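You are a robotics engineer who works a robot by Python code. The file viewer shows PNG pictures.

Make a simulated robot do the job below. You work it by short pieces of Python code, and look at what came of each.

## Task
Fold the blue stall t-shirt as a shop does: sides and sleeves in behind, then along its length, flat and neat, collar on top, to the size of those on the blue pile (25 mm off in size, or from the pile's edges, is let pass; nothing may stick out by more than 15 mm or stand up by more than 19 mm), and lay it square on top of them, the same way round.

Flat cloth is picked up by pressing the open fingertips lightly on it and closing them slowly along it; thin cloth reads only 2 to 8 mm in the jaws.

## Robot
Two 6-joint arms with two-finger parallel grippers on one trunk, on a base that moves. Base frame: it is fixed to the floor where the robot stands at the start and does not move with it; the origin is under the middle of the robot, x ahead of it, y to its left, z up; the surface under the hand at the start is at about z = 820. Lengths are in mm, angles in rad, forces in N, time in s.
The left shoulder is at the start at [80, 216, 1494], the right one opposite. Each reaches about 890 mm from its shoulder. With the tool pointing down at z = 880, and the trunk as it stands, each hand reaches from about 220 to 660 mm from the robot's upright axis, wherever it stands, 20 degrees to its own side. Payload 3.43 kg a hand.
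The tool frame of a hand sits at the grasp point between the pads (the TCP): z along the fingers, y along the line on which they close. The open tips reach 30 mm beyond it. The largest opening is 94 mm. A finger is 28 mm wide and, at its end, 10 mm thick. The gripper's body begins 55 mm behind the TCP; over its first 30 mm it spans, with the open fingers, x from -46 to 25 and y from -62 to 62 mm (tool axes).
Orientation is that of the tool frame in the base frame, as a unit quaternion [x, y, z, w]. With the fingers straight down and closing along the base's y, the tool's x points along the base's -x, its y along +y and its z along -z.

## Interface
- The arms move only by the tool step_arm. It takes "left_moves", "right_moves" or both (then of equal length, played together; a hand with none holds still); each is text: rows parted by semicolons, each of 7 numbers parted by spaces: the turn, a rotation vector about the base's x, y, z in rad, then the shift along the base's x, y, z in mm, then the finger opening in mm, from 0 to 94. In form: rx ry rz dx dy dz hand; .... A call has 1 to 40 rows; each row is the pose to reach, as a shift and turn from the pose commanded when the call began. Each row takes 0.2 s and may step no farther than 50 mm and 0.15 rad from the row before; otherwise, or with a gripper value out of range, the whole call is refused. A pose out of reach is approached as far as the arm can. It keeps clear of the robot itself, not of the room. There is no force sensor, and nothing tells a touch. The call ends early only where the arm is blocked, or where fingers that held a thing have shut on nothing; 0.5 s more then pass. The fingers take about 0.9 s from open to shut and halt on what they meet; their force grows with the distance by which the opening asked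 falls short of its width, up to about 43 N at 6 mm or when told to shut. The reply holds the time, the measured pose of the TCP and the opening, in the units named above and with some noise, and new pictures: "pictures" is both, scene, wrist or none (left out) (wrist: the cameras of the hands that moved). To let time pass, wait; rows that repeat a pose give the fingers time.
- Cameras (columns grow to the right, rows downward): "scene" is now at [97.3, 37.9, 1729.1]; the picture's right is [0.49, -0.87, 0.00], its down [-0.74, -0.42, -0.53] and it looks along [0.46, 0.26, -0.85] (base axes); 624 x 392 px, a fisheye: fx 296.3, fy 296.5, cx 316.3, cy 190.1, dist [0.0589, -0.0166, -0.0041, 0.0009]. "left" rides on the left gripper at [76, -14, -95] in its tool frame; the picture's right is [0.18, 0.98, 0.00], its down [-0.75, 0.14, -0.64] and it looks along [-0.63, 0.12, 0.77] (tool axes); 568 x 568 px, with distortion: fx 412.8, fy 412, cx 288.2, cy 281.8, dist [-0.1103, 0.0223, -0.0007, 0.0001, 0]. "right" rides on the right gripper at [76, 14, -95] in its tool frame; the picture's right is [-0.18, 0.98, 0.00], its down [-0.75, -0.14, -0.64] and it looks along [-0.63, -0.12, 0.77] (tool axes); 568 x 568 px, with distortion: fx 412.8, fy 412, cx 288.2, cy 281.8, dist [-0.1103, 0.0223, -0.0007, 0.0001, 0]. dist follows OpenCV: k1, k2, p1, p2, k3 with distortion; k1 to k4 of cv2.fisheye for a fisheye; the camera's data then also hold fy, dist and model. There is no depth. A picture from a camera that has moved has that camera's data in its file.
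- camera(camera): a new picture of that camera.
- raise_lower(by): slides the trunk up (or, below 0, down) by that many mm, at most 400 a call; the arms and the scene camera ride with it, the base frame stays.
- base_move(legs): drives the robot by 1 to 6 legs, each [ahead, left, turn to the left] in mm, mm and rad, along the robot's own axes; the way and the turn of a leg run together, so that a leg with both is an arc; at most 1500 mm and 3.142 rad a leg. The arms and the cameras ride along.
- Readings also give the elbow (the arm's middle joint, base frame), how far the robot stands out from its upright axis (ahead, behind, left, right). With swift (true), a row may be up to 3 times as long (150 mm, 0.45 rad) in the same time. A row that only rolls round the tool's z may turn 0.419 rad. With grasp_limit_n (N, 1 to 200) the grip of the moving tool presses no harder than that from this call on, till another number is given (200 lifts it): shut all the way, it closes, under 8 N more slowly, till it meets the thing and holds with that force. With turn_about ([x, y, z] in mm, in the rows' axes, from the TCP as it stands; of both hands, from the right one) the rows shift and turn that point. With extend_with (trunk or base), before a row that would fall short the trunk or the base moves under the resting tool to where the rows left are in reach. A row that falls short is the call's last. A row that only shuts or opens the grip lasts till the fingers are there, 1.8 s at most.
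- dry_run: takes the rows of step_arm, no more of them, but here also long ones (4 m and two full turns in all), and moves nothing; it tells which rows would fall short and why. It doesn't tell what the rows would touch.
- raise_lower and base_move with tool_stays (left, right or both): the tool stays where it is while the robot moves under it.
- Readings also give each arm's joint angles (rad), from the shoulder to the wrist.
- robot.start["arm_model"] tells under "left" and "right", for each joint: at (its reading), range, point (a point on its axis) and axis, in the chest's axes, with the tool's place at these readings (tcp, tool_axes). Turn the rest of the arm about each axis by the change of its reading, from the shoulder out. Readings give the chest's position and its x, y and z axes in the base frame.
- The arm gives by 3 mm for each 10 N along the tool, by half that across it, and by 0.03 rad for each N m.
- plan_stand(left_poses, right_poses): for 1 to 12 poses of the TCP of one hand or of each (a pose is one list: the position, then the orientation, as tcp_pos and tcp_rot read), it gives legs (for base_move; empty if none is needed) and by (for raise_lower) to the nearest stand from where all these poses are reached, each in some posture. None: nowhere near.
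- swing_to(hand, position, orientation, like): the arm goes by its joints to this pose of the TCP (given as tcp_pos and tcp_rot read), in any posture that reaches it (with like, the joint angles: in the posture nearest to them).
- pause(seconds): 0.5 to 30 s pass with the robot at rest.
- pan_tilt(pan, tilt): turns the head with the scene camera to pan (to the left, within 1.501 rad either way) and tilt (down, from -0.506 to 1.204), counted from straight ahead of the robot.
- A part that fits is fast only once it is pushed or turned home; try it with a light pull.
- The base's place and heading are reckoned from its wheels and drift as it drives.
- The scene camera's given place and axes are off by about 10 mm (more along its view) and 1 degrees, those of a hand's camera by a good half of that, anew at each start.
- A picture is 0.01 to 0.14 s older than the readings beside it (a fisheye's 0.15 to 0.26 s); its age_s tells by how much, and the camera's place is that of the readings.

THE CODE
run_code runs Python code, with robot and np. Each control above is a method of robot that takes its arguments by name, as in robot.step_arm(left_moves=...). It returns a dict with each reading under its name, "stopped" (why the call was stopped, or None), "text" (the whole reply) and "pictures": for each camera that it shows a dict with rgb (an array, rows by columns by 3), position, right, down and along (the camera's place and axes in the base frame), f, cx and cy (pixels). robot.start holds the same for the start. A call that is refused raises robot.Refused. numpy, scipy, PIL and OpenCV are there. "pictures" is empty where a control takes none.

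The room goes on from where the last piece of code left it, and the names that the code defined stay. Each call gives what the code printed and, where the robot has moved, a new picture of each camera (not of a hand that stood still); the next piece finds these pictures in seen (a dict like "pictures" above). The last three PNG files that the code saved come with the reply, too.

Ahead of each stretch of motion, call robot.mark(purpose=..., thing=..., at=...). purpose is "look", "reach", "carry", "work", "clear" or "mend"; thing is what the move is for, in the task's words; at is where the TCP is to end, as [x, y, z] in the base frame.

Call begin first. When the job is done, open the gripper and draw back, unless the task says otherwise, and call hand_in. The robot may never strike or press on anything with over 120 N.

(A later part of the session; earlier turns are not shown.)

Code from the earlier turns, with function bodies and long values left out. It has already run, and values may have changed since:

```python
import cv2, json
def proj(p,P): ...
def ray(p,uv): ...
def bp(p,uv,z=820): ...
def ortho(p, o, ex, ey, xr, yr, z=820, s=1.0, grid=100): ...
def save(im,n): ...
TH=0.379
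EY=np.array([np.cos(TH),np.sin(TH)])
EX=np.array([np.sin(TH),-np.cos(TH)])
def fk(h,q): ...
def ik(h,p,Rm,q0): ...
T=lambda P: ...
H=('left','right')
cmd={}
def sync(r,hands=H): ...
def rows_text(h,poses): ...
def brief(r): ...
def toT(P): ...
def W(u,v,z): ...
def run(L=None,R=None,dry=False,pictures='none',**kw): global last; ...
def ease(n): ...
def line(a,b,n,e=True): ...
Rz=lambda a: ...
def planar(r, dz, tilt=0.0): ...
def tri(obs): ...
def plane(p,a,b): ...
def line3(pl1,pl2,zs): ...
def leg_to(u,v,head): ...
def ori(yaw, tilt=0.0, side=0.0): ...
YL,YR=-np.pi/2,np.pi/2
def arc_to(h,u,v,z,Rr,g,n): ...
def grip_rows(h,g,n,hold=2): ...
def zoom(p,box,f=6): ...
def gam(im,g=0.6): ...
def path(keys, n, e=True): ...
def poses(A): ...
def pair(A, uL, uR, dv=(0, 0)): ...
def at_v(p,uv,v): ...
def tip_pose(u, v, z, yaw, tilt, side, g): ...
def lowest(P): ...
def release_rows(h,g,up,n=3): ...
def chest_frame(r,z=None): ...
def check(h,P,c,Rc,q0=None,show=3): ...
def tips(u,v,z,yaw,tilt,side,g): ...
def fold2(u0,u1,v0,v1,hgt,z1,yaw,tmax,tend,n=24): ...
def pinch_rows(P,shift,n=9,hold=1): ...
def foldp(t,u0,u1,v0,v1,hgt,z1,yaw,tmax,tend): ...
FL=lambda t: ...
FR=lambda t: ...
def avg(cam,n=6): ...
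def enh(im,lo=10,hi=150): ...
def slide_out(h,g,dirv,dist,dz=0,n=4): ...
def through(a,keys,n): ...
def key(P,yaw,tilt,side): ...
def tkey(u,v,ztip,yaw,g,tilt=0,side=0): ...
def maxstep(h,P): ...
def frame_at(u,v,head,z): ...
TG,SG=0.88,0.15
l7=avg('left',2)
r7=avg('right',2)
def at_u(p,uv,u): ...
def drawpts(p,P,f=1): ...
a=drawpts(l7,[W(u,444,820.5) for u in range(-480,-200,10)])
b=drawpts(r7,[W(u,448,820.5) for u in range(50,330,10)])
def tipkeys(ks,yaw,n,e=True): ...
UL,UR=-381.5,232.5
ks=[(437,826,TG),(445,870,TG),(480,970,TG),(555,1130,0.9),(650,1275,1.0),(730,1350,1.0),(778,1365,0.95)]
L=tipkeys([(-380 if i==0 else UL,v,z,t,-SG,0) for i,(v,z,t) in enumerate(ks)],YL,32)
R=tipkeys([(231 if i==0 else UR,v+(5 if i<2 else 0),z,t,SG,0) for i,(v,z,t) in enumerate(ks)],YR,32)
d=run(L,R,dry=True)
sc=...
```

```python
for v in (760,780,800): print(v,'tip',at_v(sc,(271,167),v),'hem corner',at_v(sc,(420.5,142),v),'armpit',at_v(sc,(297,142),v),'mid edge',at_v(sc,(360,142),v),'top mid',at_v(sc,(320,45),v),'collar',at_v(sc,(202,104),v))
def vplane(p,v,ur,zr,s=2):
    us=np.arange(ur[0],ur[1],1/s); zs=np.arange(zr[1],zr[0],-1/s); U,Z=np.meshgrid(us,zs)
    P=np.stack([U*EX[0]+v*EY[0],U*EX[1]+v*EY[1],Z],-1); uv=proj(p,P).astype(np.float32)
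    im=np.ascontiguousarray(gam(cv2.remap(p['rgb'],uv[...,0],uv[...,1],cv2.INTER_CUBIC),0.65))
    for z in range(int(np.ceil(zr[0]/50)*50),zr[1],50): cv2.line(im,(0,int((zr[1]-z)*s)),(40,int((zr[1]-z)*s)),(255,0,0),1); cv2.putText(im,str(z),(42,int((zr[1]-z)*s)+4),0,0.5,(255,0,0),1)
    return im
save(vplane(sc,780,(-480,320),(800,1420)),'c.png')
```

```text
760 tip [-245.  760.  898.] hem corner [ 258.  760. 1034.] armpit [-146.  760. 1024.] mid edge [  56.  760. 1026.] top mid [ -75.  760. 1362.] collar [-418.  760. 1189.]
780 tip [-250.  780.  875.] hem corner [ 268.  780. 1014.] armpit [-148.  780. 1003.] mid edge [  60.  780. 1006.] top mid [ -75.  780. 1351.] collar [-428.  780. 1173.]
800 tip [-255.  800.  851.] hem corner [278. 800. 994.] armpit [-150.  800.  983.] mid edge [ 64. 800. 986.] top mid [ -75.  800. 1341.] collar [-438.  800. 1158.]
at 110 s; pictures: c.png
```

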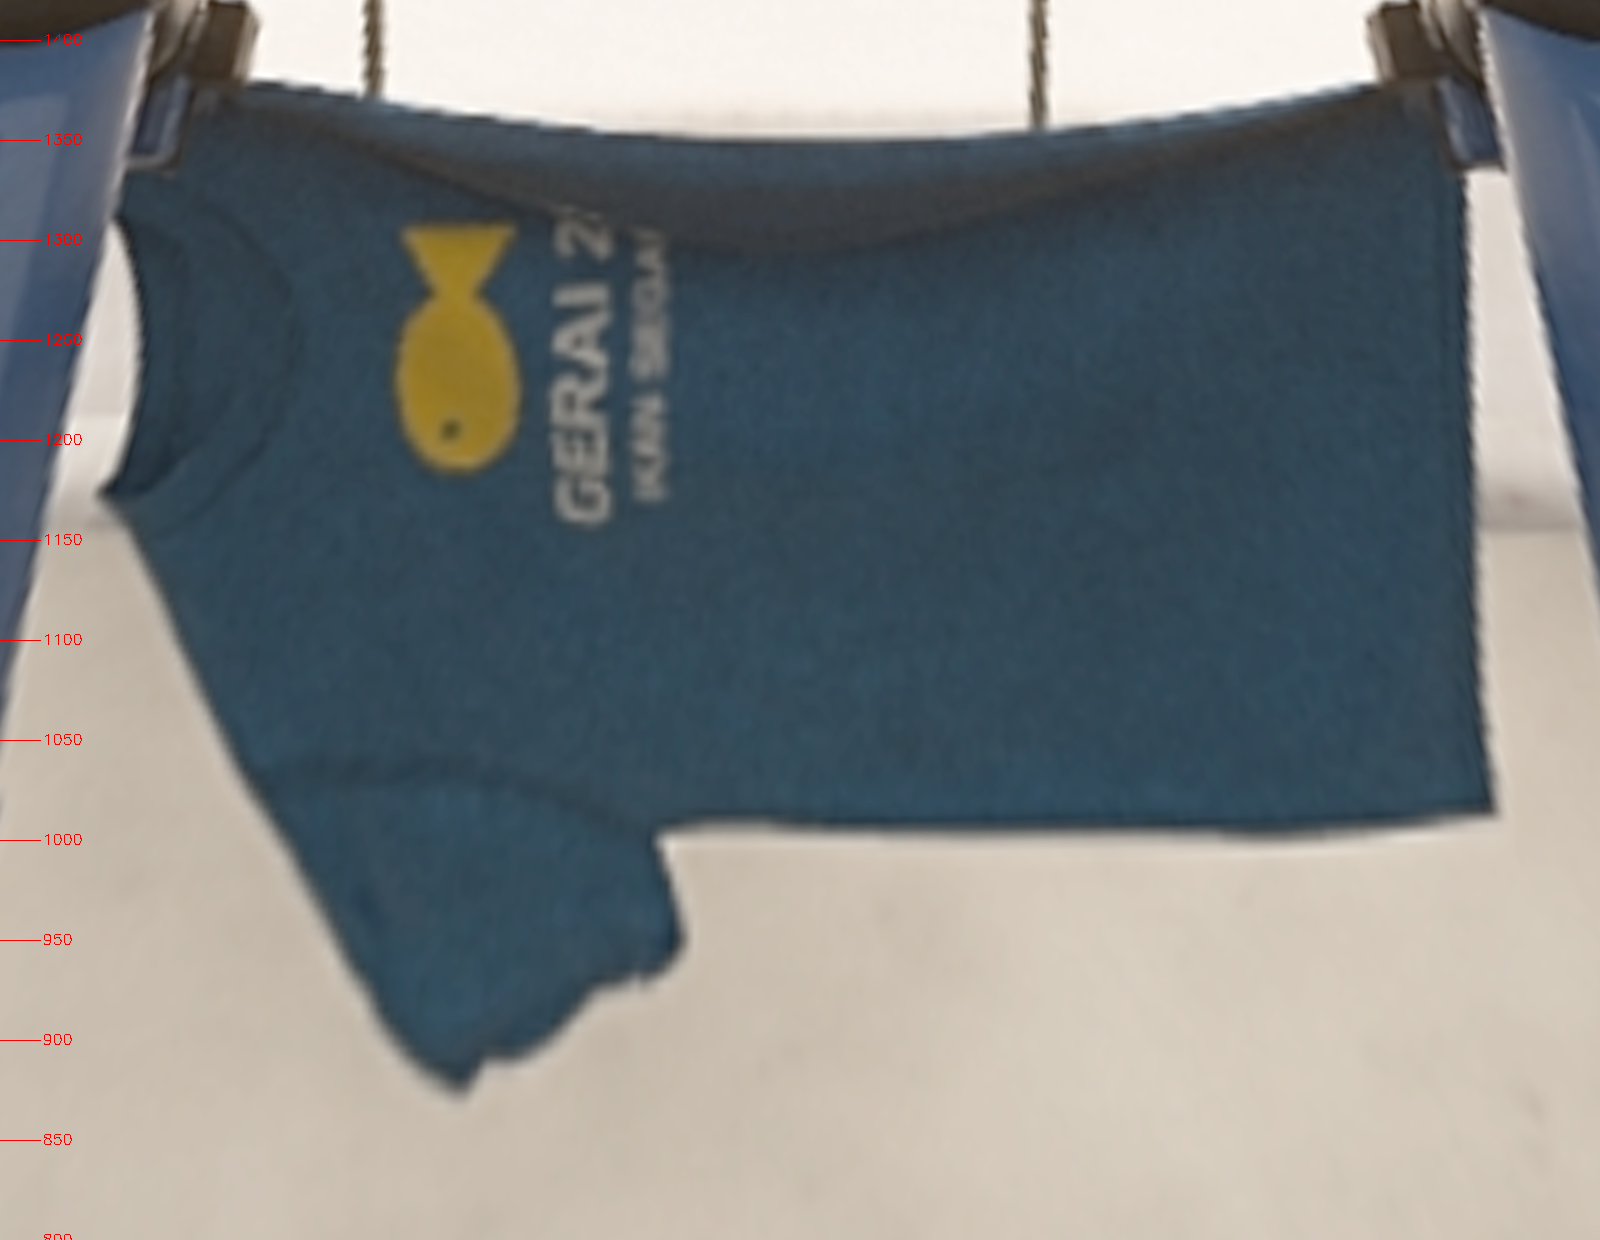

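```python
U0=(UL,UR); UL,UR=-385,236
ks=[(778,1365,0.95),(795,1338,0.92),(782,1313,0.9),(738,1287,0.88),(660,1228,0.85),(560,1152,0.8),(468,1090,0.75)]
L=tipkeys([(U0[0] if i==0 else UL,v,z,t,-SG,0) for i,(v,z,t) in enumerate(ks)],YL,24)
R=tipkeys([(U0[1] if i==0 else UR,v,z,t,SG,0) for i,(v,z,t) in enumerate(ks)],YR,24)
print(maxstep('left',L),maxstep('right',R))
d=run(L,R,dry=True)
if 'short' not in d['text']:
    robot.mark(purpose="work",thing="second side and sleeve of the blue t-shirt",at=L[-1][0].tolist())
    r=run(L,R)
    sc=avg('scene')
    save(gam(zoom(sc,(160,100,470,300),5),0.6),'c.png')
```

```text
(np.float64(24.1), 0.011) (np.float64(24.1), 0.011)
every row is in reach
t 116.5 stopped None chest z 1461.5 base [-50.1, 62.7, 0.386]
  left uvz [-380.   447.8 1112. ] grip 3.8 err [ 0.2 -0.5  0.3] rot err 0.002 q [ 0.21 -0.14  2.36 -0.   -1.46 -1.73] elb z 1098.0
  right uvz [ 231.7  447.1 1112.4] grip 4.0 err [-0.6 -0.4  0.7] rot err 0.008 q [ 0.26 -0.14  2.37  0.04 -1.46 -1.76] elb z 1098.0
at 117 s; pictures: scene, right, left, c.png
```

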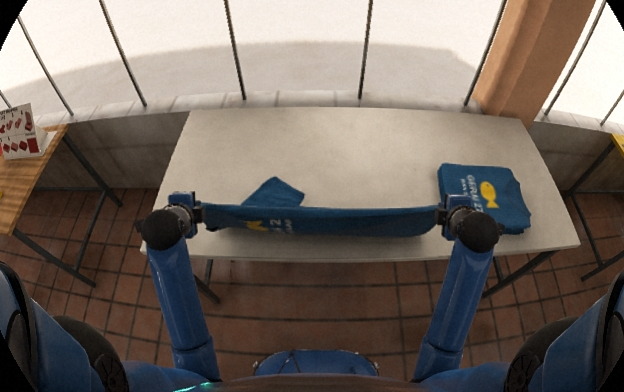

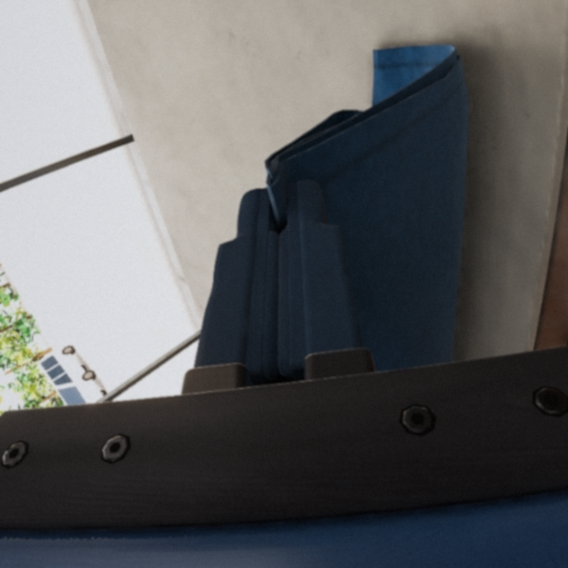

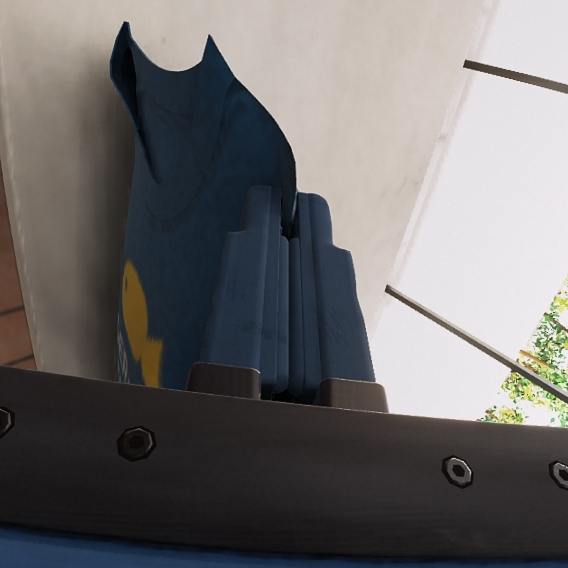

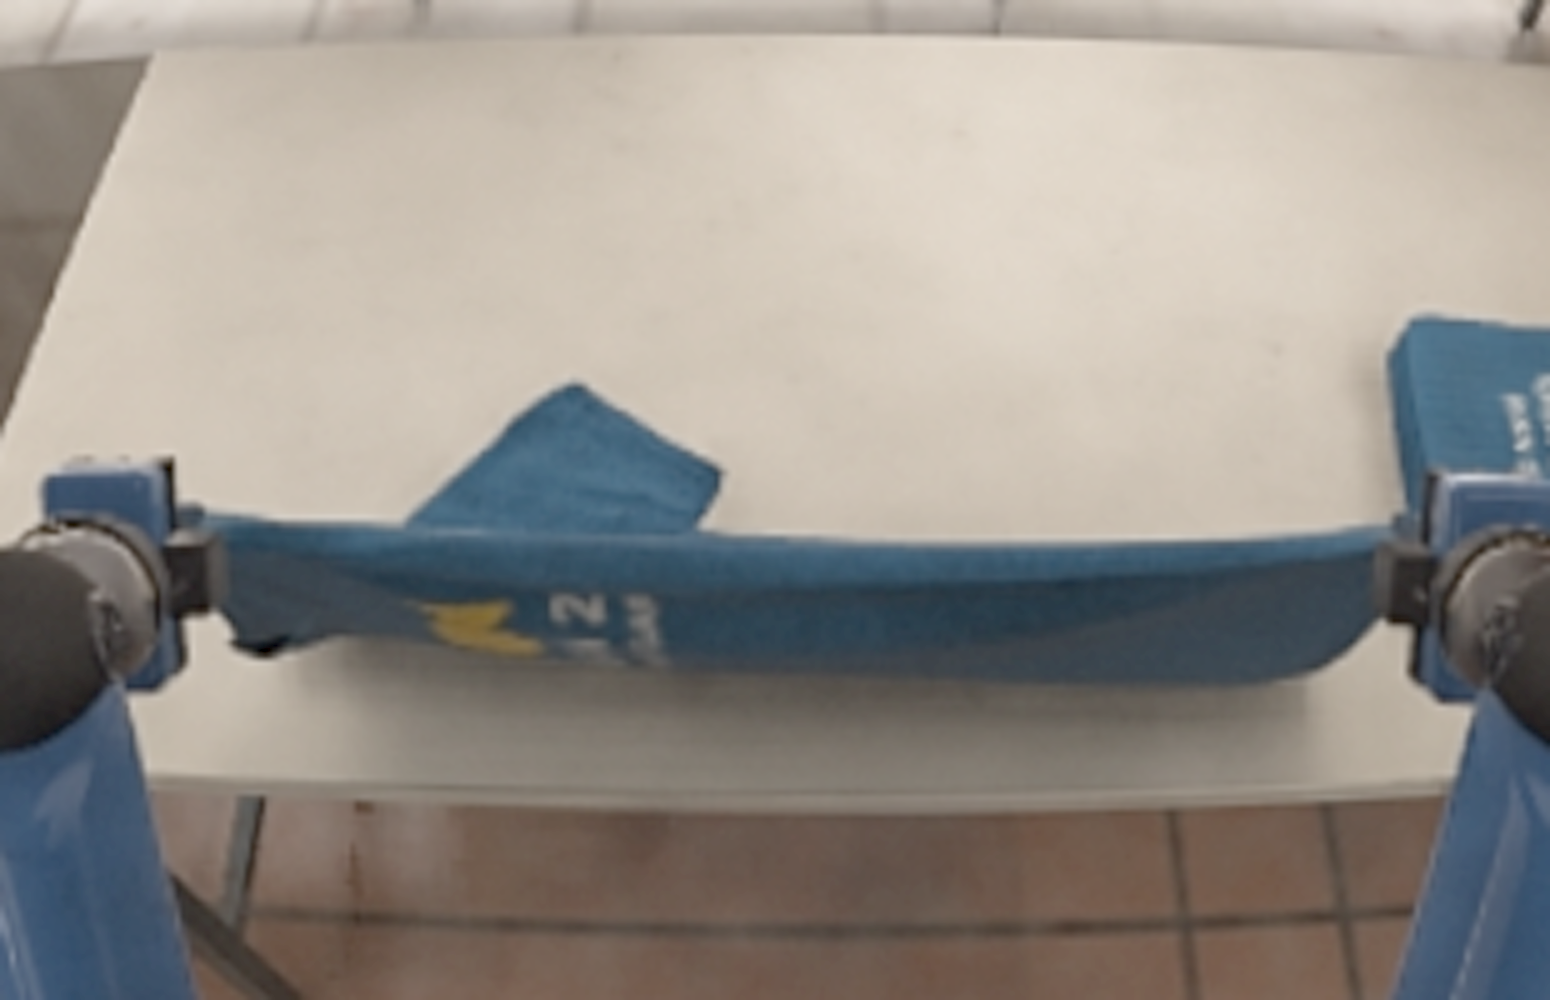

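```python
r8=avg('right',2); l8=avg('left',2)
print('hem corner',toT(bp(r8,[(374,50),(373,100)],824)))
print('table edge by right cam',toT(bp(r8,[(553,240),(537,340)],820.5)))
print('scene',toT(bp(sc,[(160+577/5-.4,100+381/5-.4),(160+722/5-.4,100+472/5-.4),(160+800/5,100+793/5)],824)))
save(gam(ortho(sc,(0,0),EX,EY,(-480,320),(400,830),s=2,z=824,grid=50),0.7),'o0.png')
save(gam(zoom(r8,(240,20,500,240),5),0.5),'c.png')
```

```text
hem corner [[269.51988414 611.42247184]
 [224.41275522 617.92399791]]
table edge by right cam [[105.90398029 443.53375433]
 [ -7.28551398 442.62244253]]
scene [[-240.8786058   778.89176959]
 [-128.06422941  695.79032208]
 [ -70.33630952  447.33617164]]
at 117 s; pictures: o0.png, c.png
```

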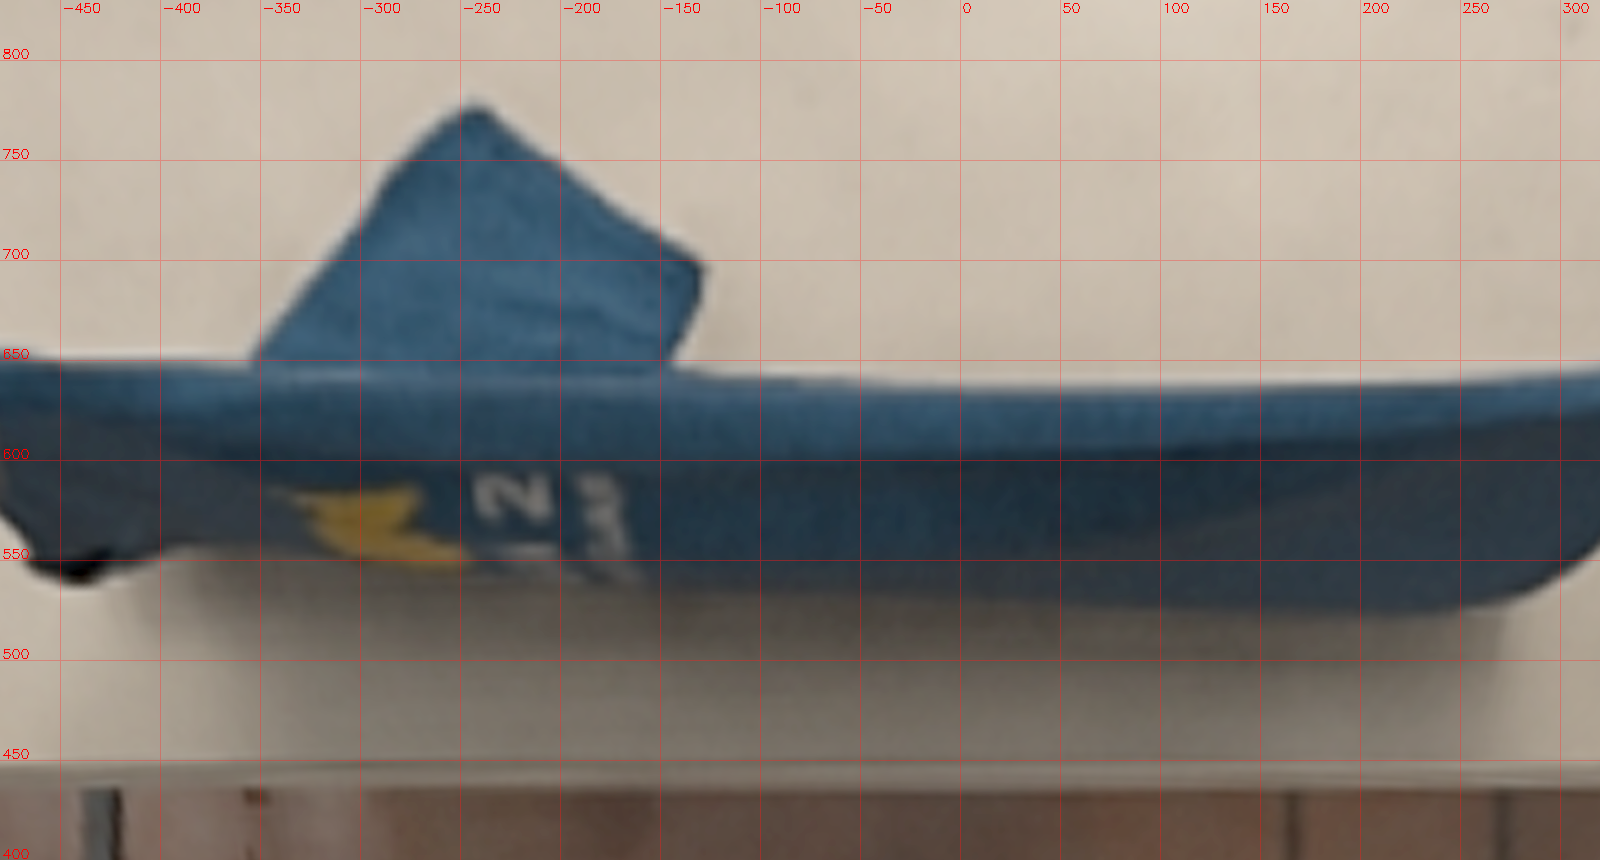

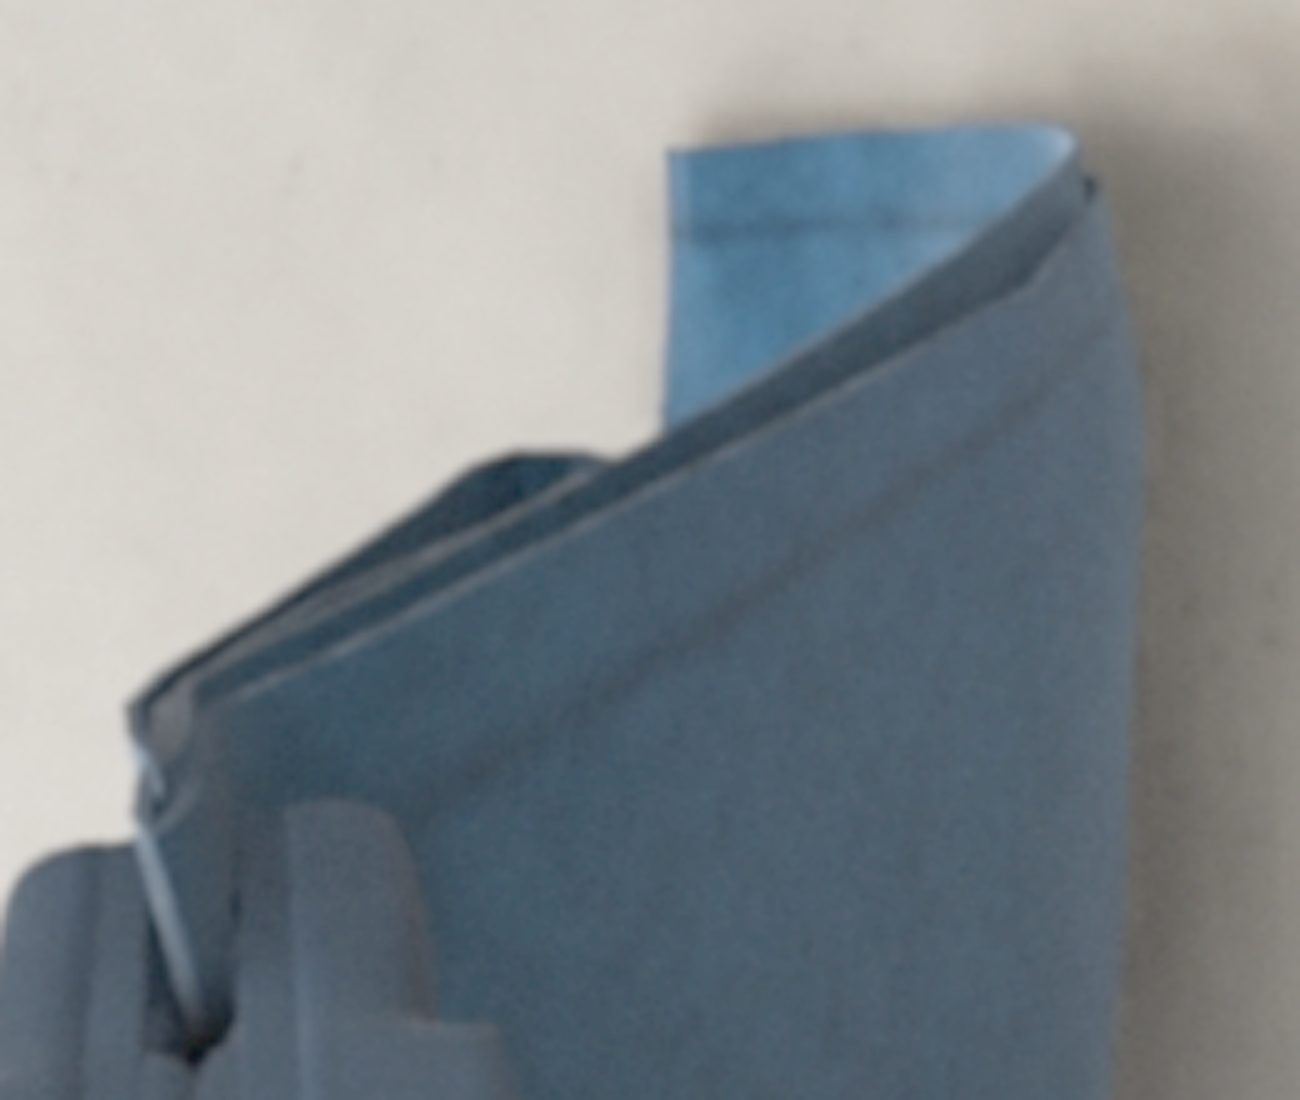

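```python
AL=-0.058
e2=np.array([np.cos(AL),np.sin(AL)]); n2=np.array([-np.sin(AL),np.cos(AL)]); HC=np.array([266,614.])
def loc(h,w,z,tilt,g=0,sg=SG,f=1.):
    s=-19 if h=='right' else -19-620
    p=HC+s*e2+w*n2
    Rr=Rz(AL*f)*ori(YR if h=='right' else YL,tilt,sg if h=='right' else -sg)
    return (W(p[0],p[1],z)-Rr.apply([0,0,30]),Rr,g)
def wpath(ks,n,e=True):
    A=path([(0,w,z,0,t,0,0) for w,z,t in ks],n,e); return A[:,[1,2,4]]
B=(-112,1080,0.7)
L=line(cmd['left'],loc('left',*B),6); R=line(cmd['right'],loc('right',*B),6)
A=wpath([B,(-88,1055,0.62),(-42,1025,0.5),(-2,980,0.35)],12)
L+=[loc('left',*a) for a in A]; R+=[loc('right',*a) for a in A]
print(maxstep('left',L),maxstep('right',R))
d=run(L,R,dry=True)
c,Rc=frame_at(-72,252,TH+AL,1461)
for h in H: check(h,[loc(h,*a) for a in [(-2,980,0.35),(38,935,0.15),(95,895,-0.1),(128,860,-0.25),(150,838,-0.33)]],c,Rc,show=2)
if 'short' not in d['text']:
    robot.mark(purpose="work",thing="blue t-shirt",at=loc('left',150,838,-0.33)[0].tolist())
    r=run(L,R)
    sc=avg('scene')
    save(gam(zoom(sc,(160,100,470,300),5),0.6),'c.png')
```

```text
(np.float64(17.1), 0.036) (np.float64(17.1), 0.036)
every row is in reach
left 0 [ 0.32 -0.31  2.29 -0.04 -1.61 -1.87] err 0 elbow [   9.  192. 1105.]
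left 2 [ 0.17  0.19  1.53 -0.17 -1.8  -1.78] err 0 elbow [ 184.  233. 1113.]
left 4 [ 0.14  0.61  0.66 -0.19 -1.58 -1.7 ] err 0 elbow [ 316.  248. 1186.]
right 0 [ 0.21 -0.33  2.31 -0.08 -1.61 -1.77] err 0 elbow [  -0. -199. 1106.]
right 2 [ 0.11  0.18  1.55 -0.17 -1.81 -1.72] err 0 elbow [ 182. -227. 1112.]
right 4 [ 0.09  0.6   0.69 -0.18 -1.6  -1.66] err 0 elbow [ 313. -236. 1182.]
t 120.9 stopped None chest z 1461.5 base [-50.1, 62.7, 0.386]
  left uvz [-368.   638.1 1007.9] grip 3.8 err [-0.4 -0.3  0. ] rot err 0.008 q [ 0.08  0.47  1.35 -0.1  -1.45 -1.7 ] elb z 1155.0
  right uvz [ 241.5  602.6 1007.9] grip 4.0 err [-0.7  0.1  0. ] rot err 0.007 q [ 0.15  0.38  1.5  -0.12 -1.51 -1.65] elb z 1138.0
at 121 s; pictures: scene, right, left, c.png
```

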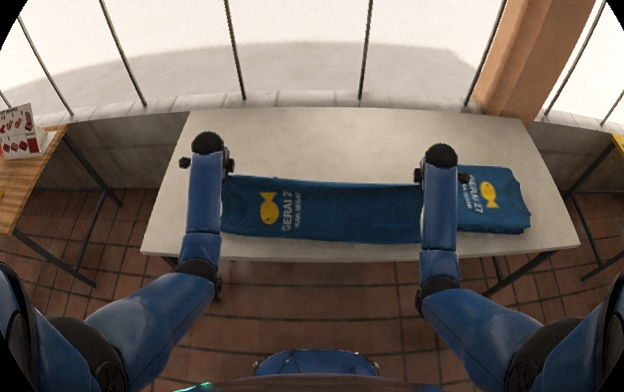

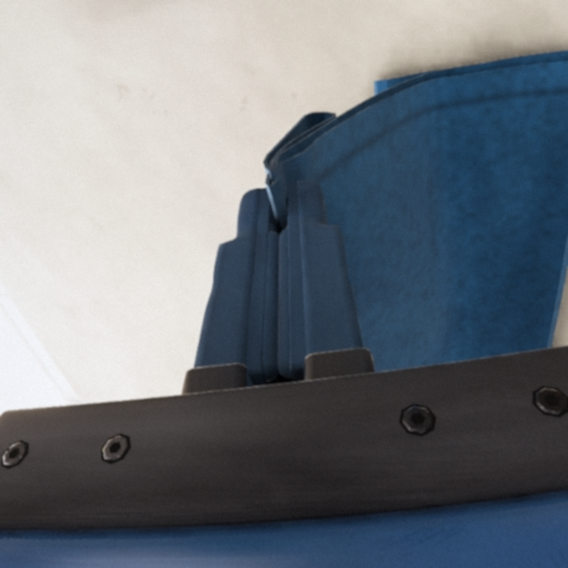

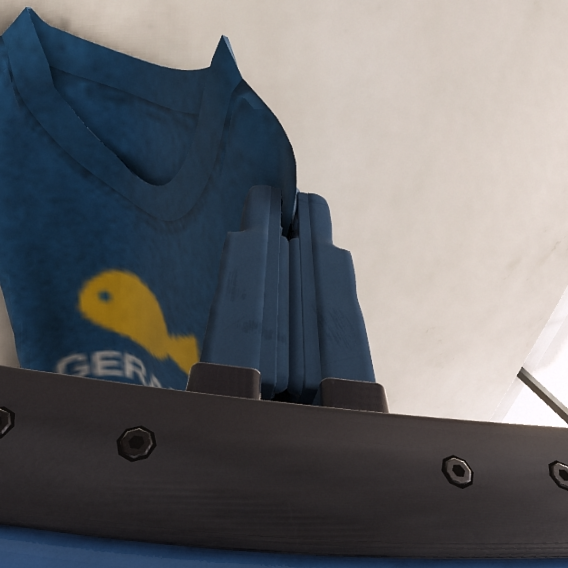

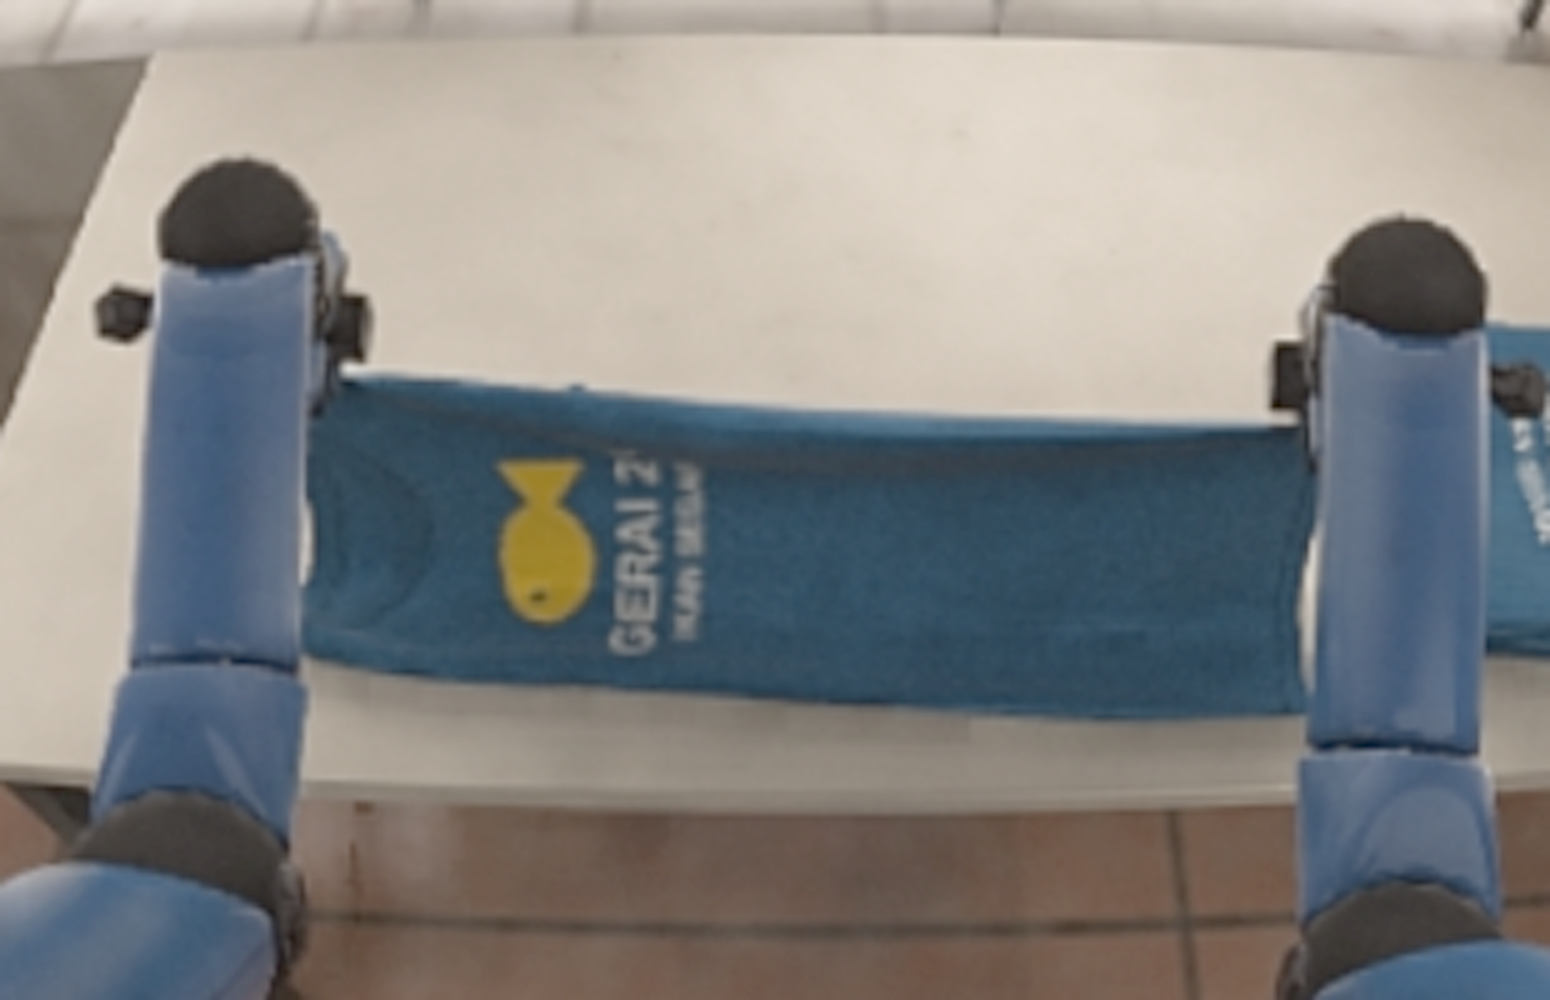

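```python
lg=leg_to(-72,250,TH+AL); print(lg)
r=robot.base_move(legs=[lg],tool_stays='both'); last=r; brief(r); print(r['text'][:200]); print(toT(np.array(r['robot x, y, heading'][:2])))
sc=avg('scene')
save(gam(ortho(sc,(0,0),EX,EY,(-480,320),(400,850),s=2,z=828,grid=50),0.7),'o0.png')
```

```text
[273.4, 2.2, -0.065]
t 127.7 stopped None chest z 1461.5 base [206.3, 164.8, 0.317]
  left uvz [-370.5  645.2 1008. ] grip 3.8 err [5.2 4.6 0.1] rot err 0.004 q [ 0.31 -0.3   2.29 -0.04 -1.61 -1.87] elb z 1105.0
  right uvz [ 239.7  611.4 1008.1] grip 4.0 err [6.8 5.  0.2] rot err 0.006 q [ 0.22 -0.32  2.3  -0.07 -1.61 -1.78] elb z 1106.0
t: 127.7
left_tcp_pos: [462.3, 582.9, 1008.0]
left_tcp_rot: [0.565, 0.803, 0.185, 0.041]
left_grip_width: 3.8
left_joint angles: [0.307, -0.305, 0.0, 2.29, -0.04, -1.606, -1.866]
left_elbow: [159.0, 3
[-76.77571201 252.6345583 ]
at 128 s; pictures: scene, right, left, o0.png
```

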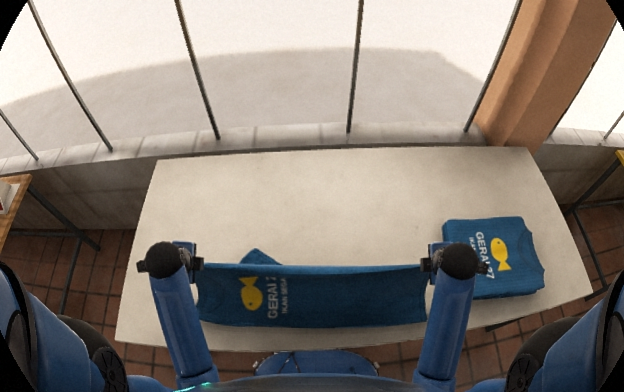

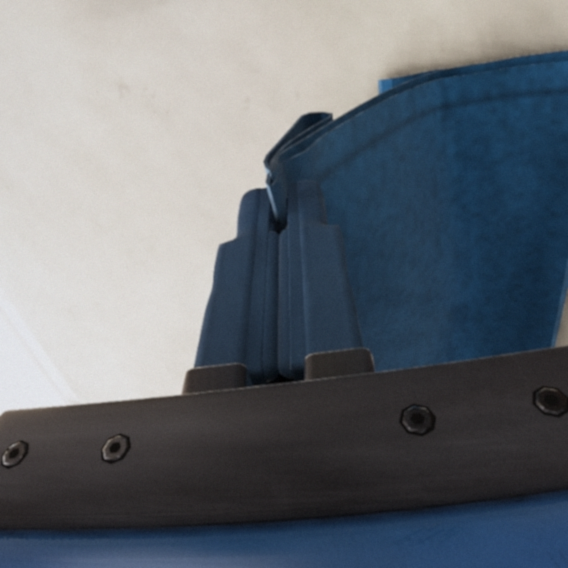

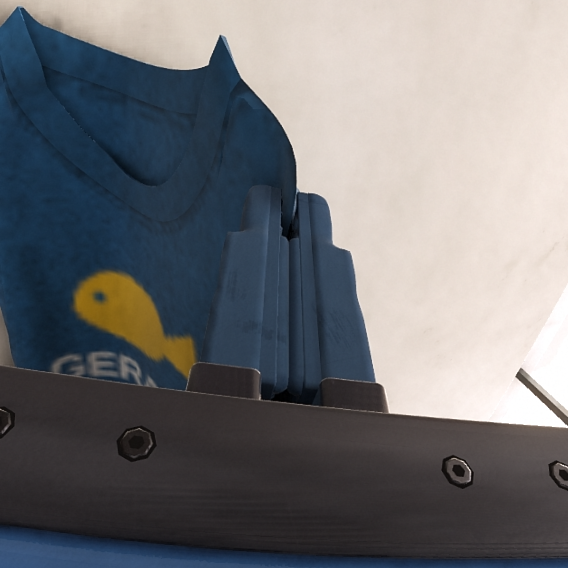

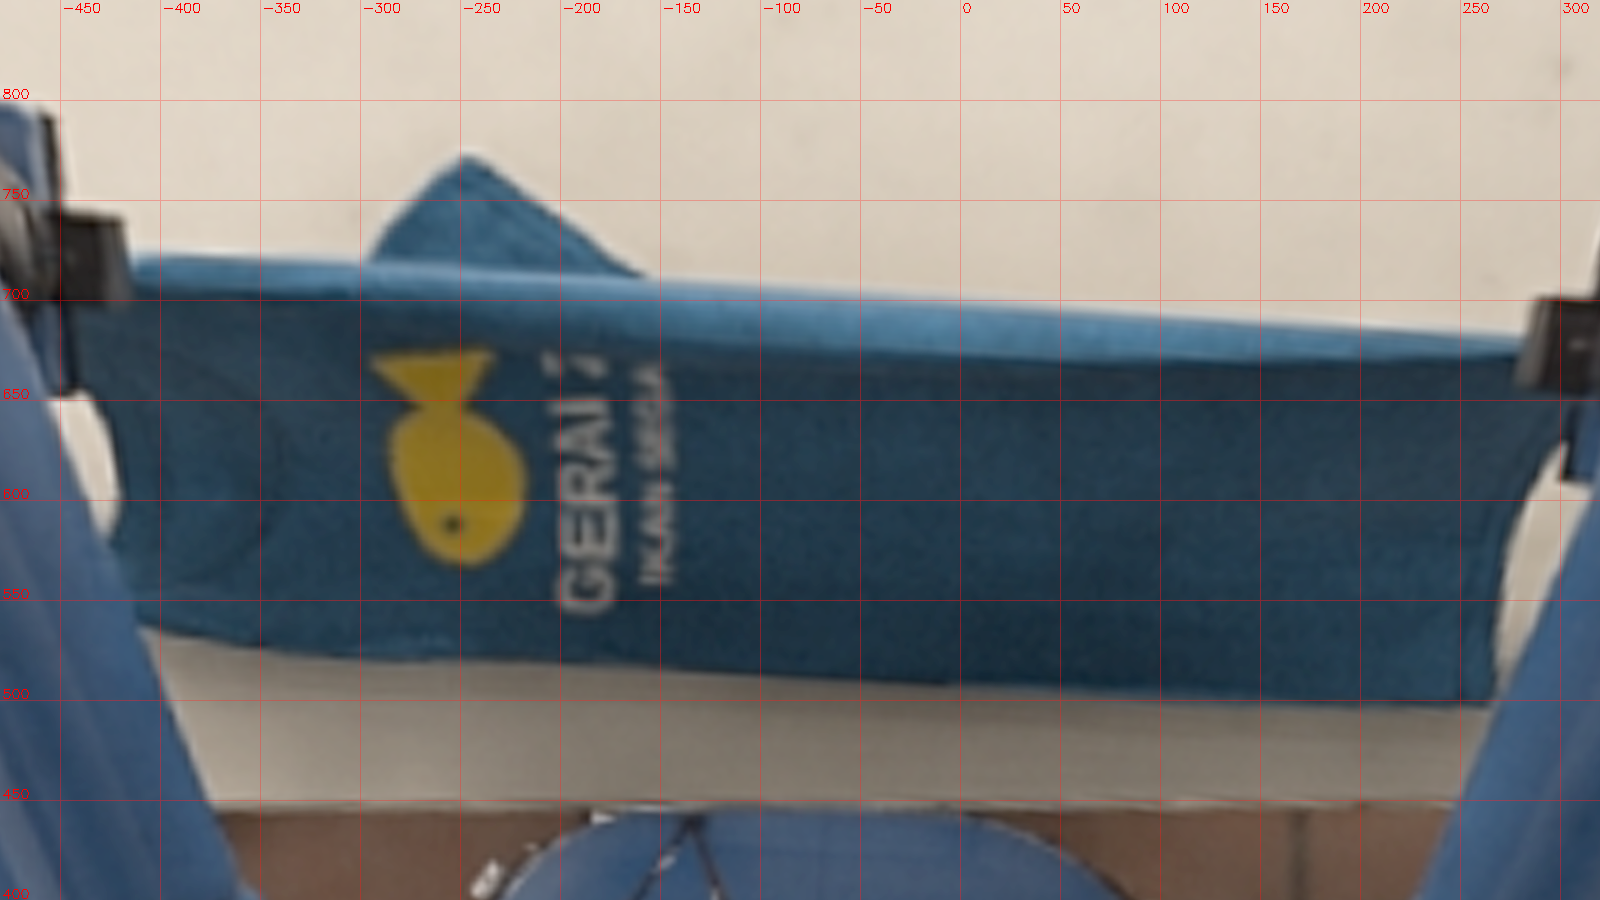

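```python
r9=avg('right',2); print('hem corner now',toT(bp(r9,[(379,80)],824)))
sync(last)
HC=np.array([264,617.])
A=wpath([(2,980,0.35),(38,935,0.15),(95,893,-0.1),(128,860,-0.25),(150,839,-0.33)],16)
L=[loc('left',*a) for a in A]; R=[loc('right',*a) for a in A]
print(maxstep('left',L),maxstep('right',R),lowest(L[-1]))
d=run(L,R,dry=True)
if 'short' not in d['text']:
    r=run(L,R)
    sc=avg('scene')
    save(gam(ortho(sc,(0,0),EX,EY,(-480,320),(400,850),s=2.3,z=830,grid=50),0.7),'o0.png')
```

```text
hem corner now [[268.78274504 616.59247844]]
(np.float64(17.6), 0.057) (np.float64(17.6), 0.057) 833.2736112455096
every row is in reach
t 132.1 stopped None chest z 1461.5 base [206.3, 164.8, 0.317]
  left uvz [-360.   813.2  867.2] grip 3.6 err [ 0.1 -0.2  0.1] rot err 0.002 q [ 0.13  0.6   0.69 -0.19 -1.6  -1.7 ] elb z 1183.0
  right uvz [249.8 777.9 866.7] grip 4.0 err [ 0.2  0.  -0.4] rot err 0.008 q [ 0.09  0.58  0.73 -0.18 -1.62 -1.66] elb z 1178.0
at 132 s; pictures: scene, right, left, o0.png
```

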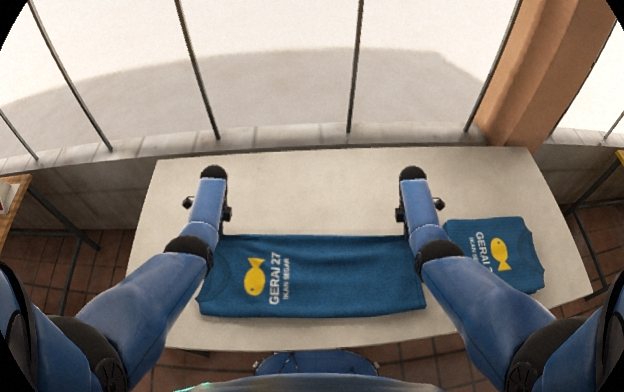

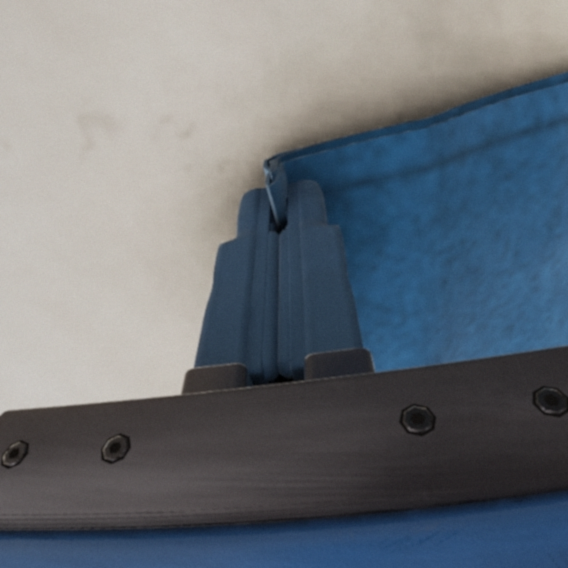

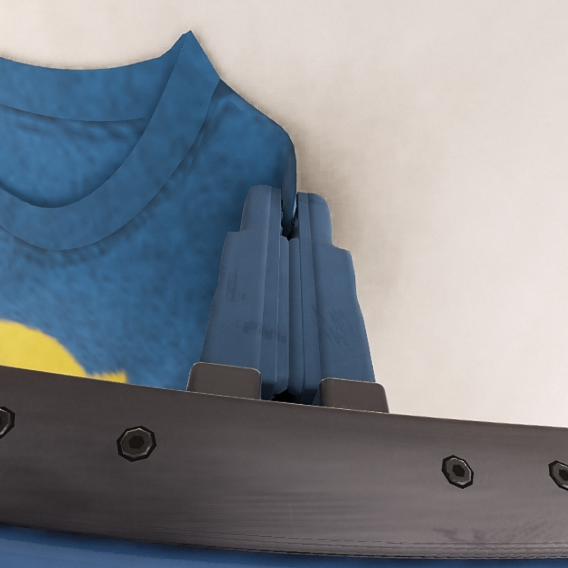

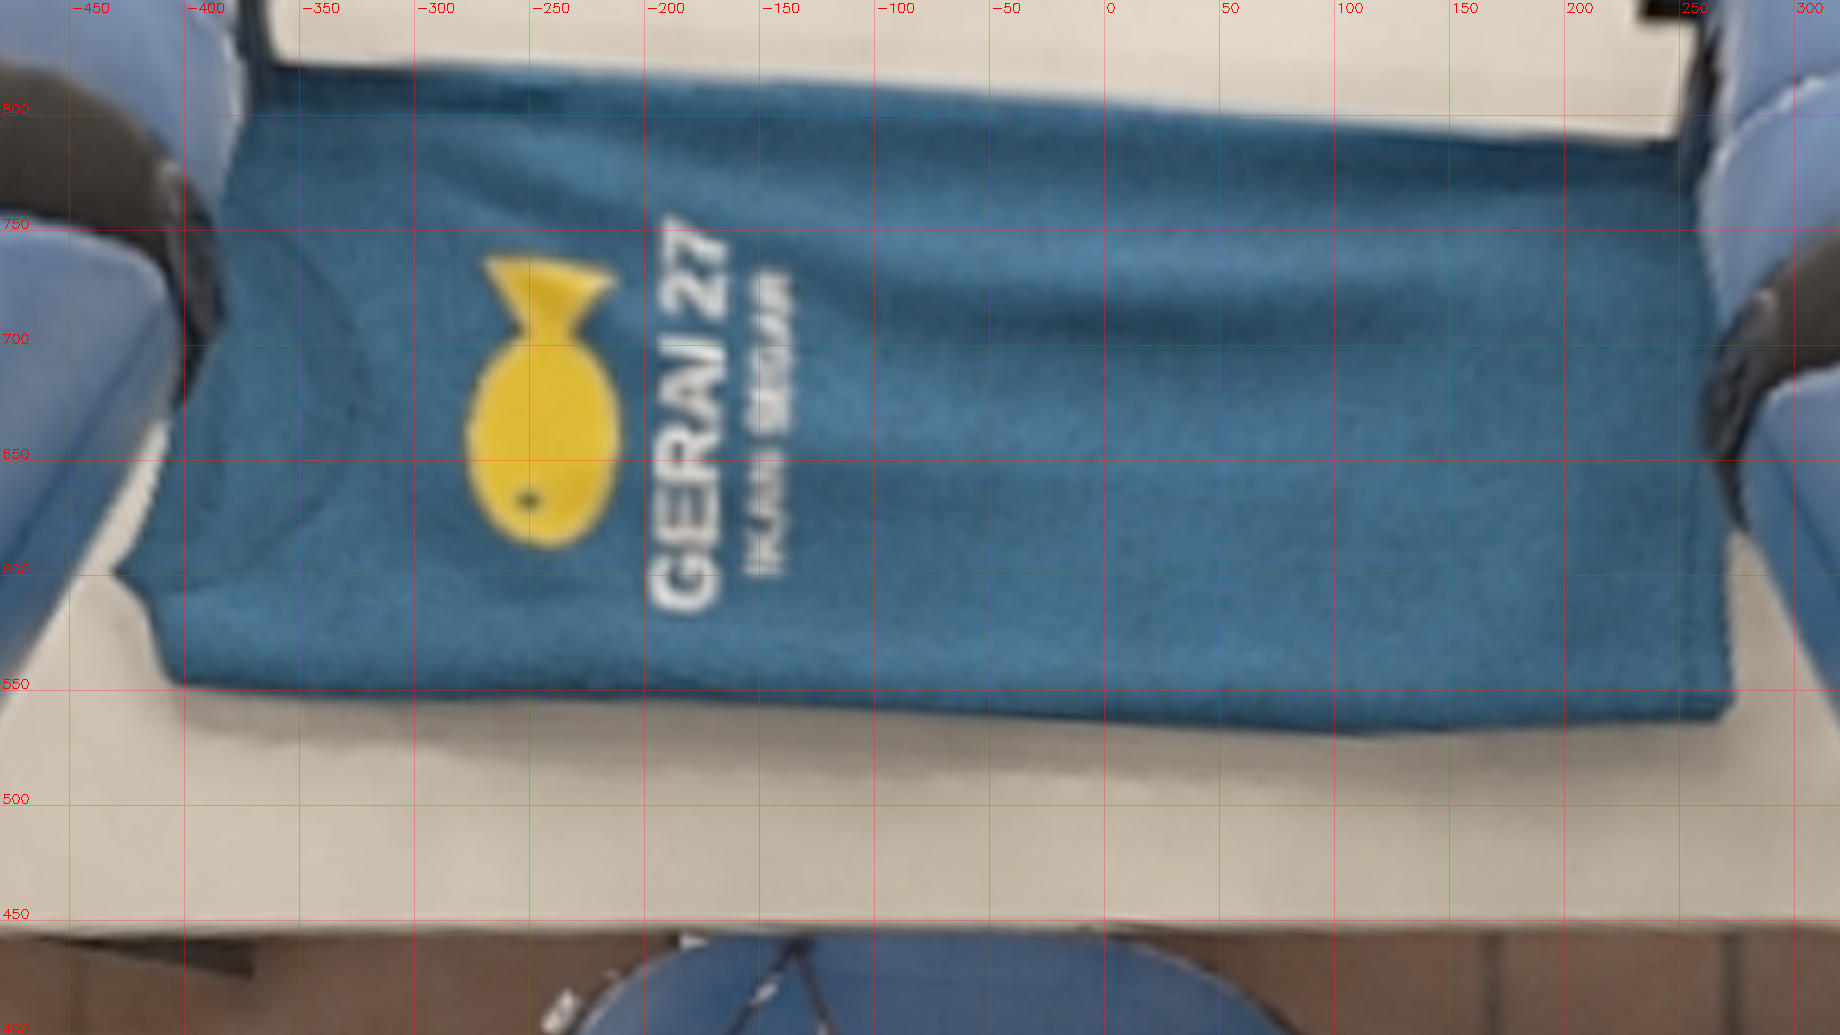

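```python
def rel(h):
    out=[loc(h,150,839,-0.33,g=26)]
    out+=[loc(h,150+w,839+dz,-0.33+dt,g=28) for w,dz,dt in ((8,0,0.01),(20,0,0.04),(33,1,0.08),(42,10,0.13),(44,35,0.2),(40,70,0.27))]
    return out
L=rel('left'); R=rel('right')
L+=line(L[-1],(W(-380,800,1010),ori(YL,0.1,0),40),5); R+=line(R[-1],(W(260,770,1010),ori(YR,0.1,0),40),5)
print(maxstep('left',L),maxstep('right',R))
d=run(L,R,dry=True)
if 'short' not in d['text']:
    robot.mark(purpose="clear",thing="blue t-shirt",at=L[-1][0].tolist())
    r=run(L,R)
    sc=avg('scene'); l10=avg('left',2); r10=avg('right',2)
    save(gam(ortho(sc,(0,0),EX,EY,(-480,320),(450,880),s=2.3,z=830,grid=50),0.7),'o0.png')
    save(np.hstack([ortho(l10,(0,0),EX,EY,(-480,-80),(480,900),s=2.3,z=830,grid=50),ortho(r10,(0,0),EX,EY,(-80,320),(480,900),s=2.3,z=828,grid=50)]),'o1.png')
```

```text
(np.float64(35.7), 0.07) (np.float64(35.7), 0.07)
every row is in reach
t 136.4 stopped None chest z 1461.5 base [206.3, 164.8, 0.317]
  left uvz [-380.1  799.8 1009.9] grip 39.6 err [-0.2 -0.  -0.1] rot err 0.002 q [ 0.27  0.28  1.7   0.02 -1.88 -1.78] elb z 1123.0
  right uvz [ 260.5  770.8 1009.7] grip 40.0 err [ 0.9 -0.1 -0.3] rot err 0.006 q [ 0.21  0.28  1.7   0.02 -1.88 -1.82] elb z 1123.0
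at 136 s; pictures: scene, right, left, o0.png, o1.png
```

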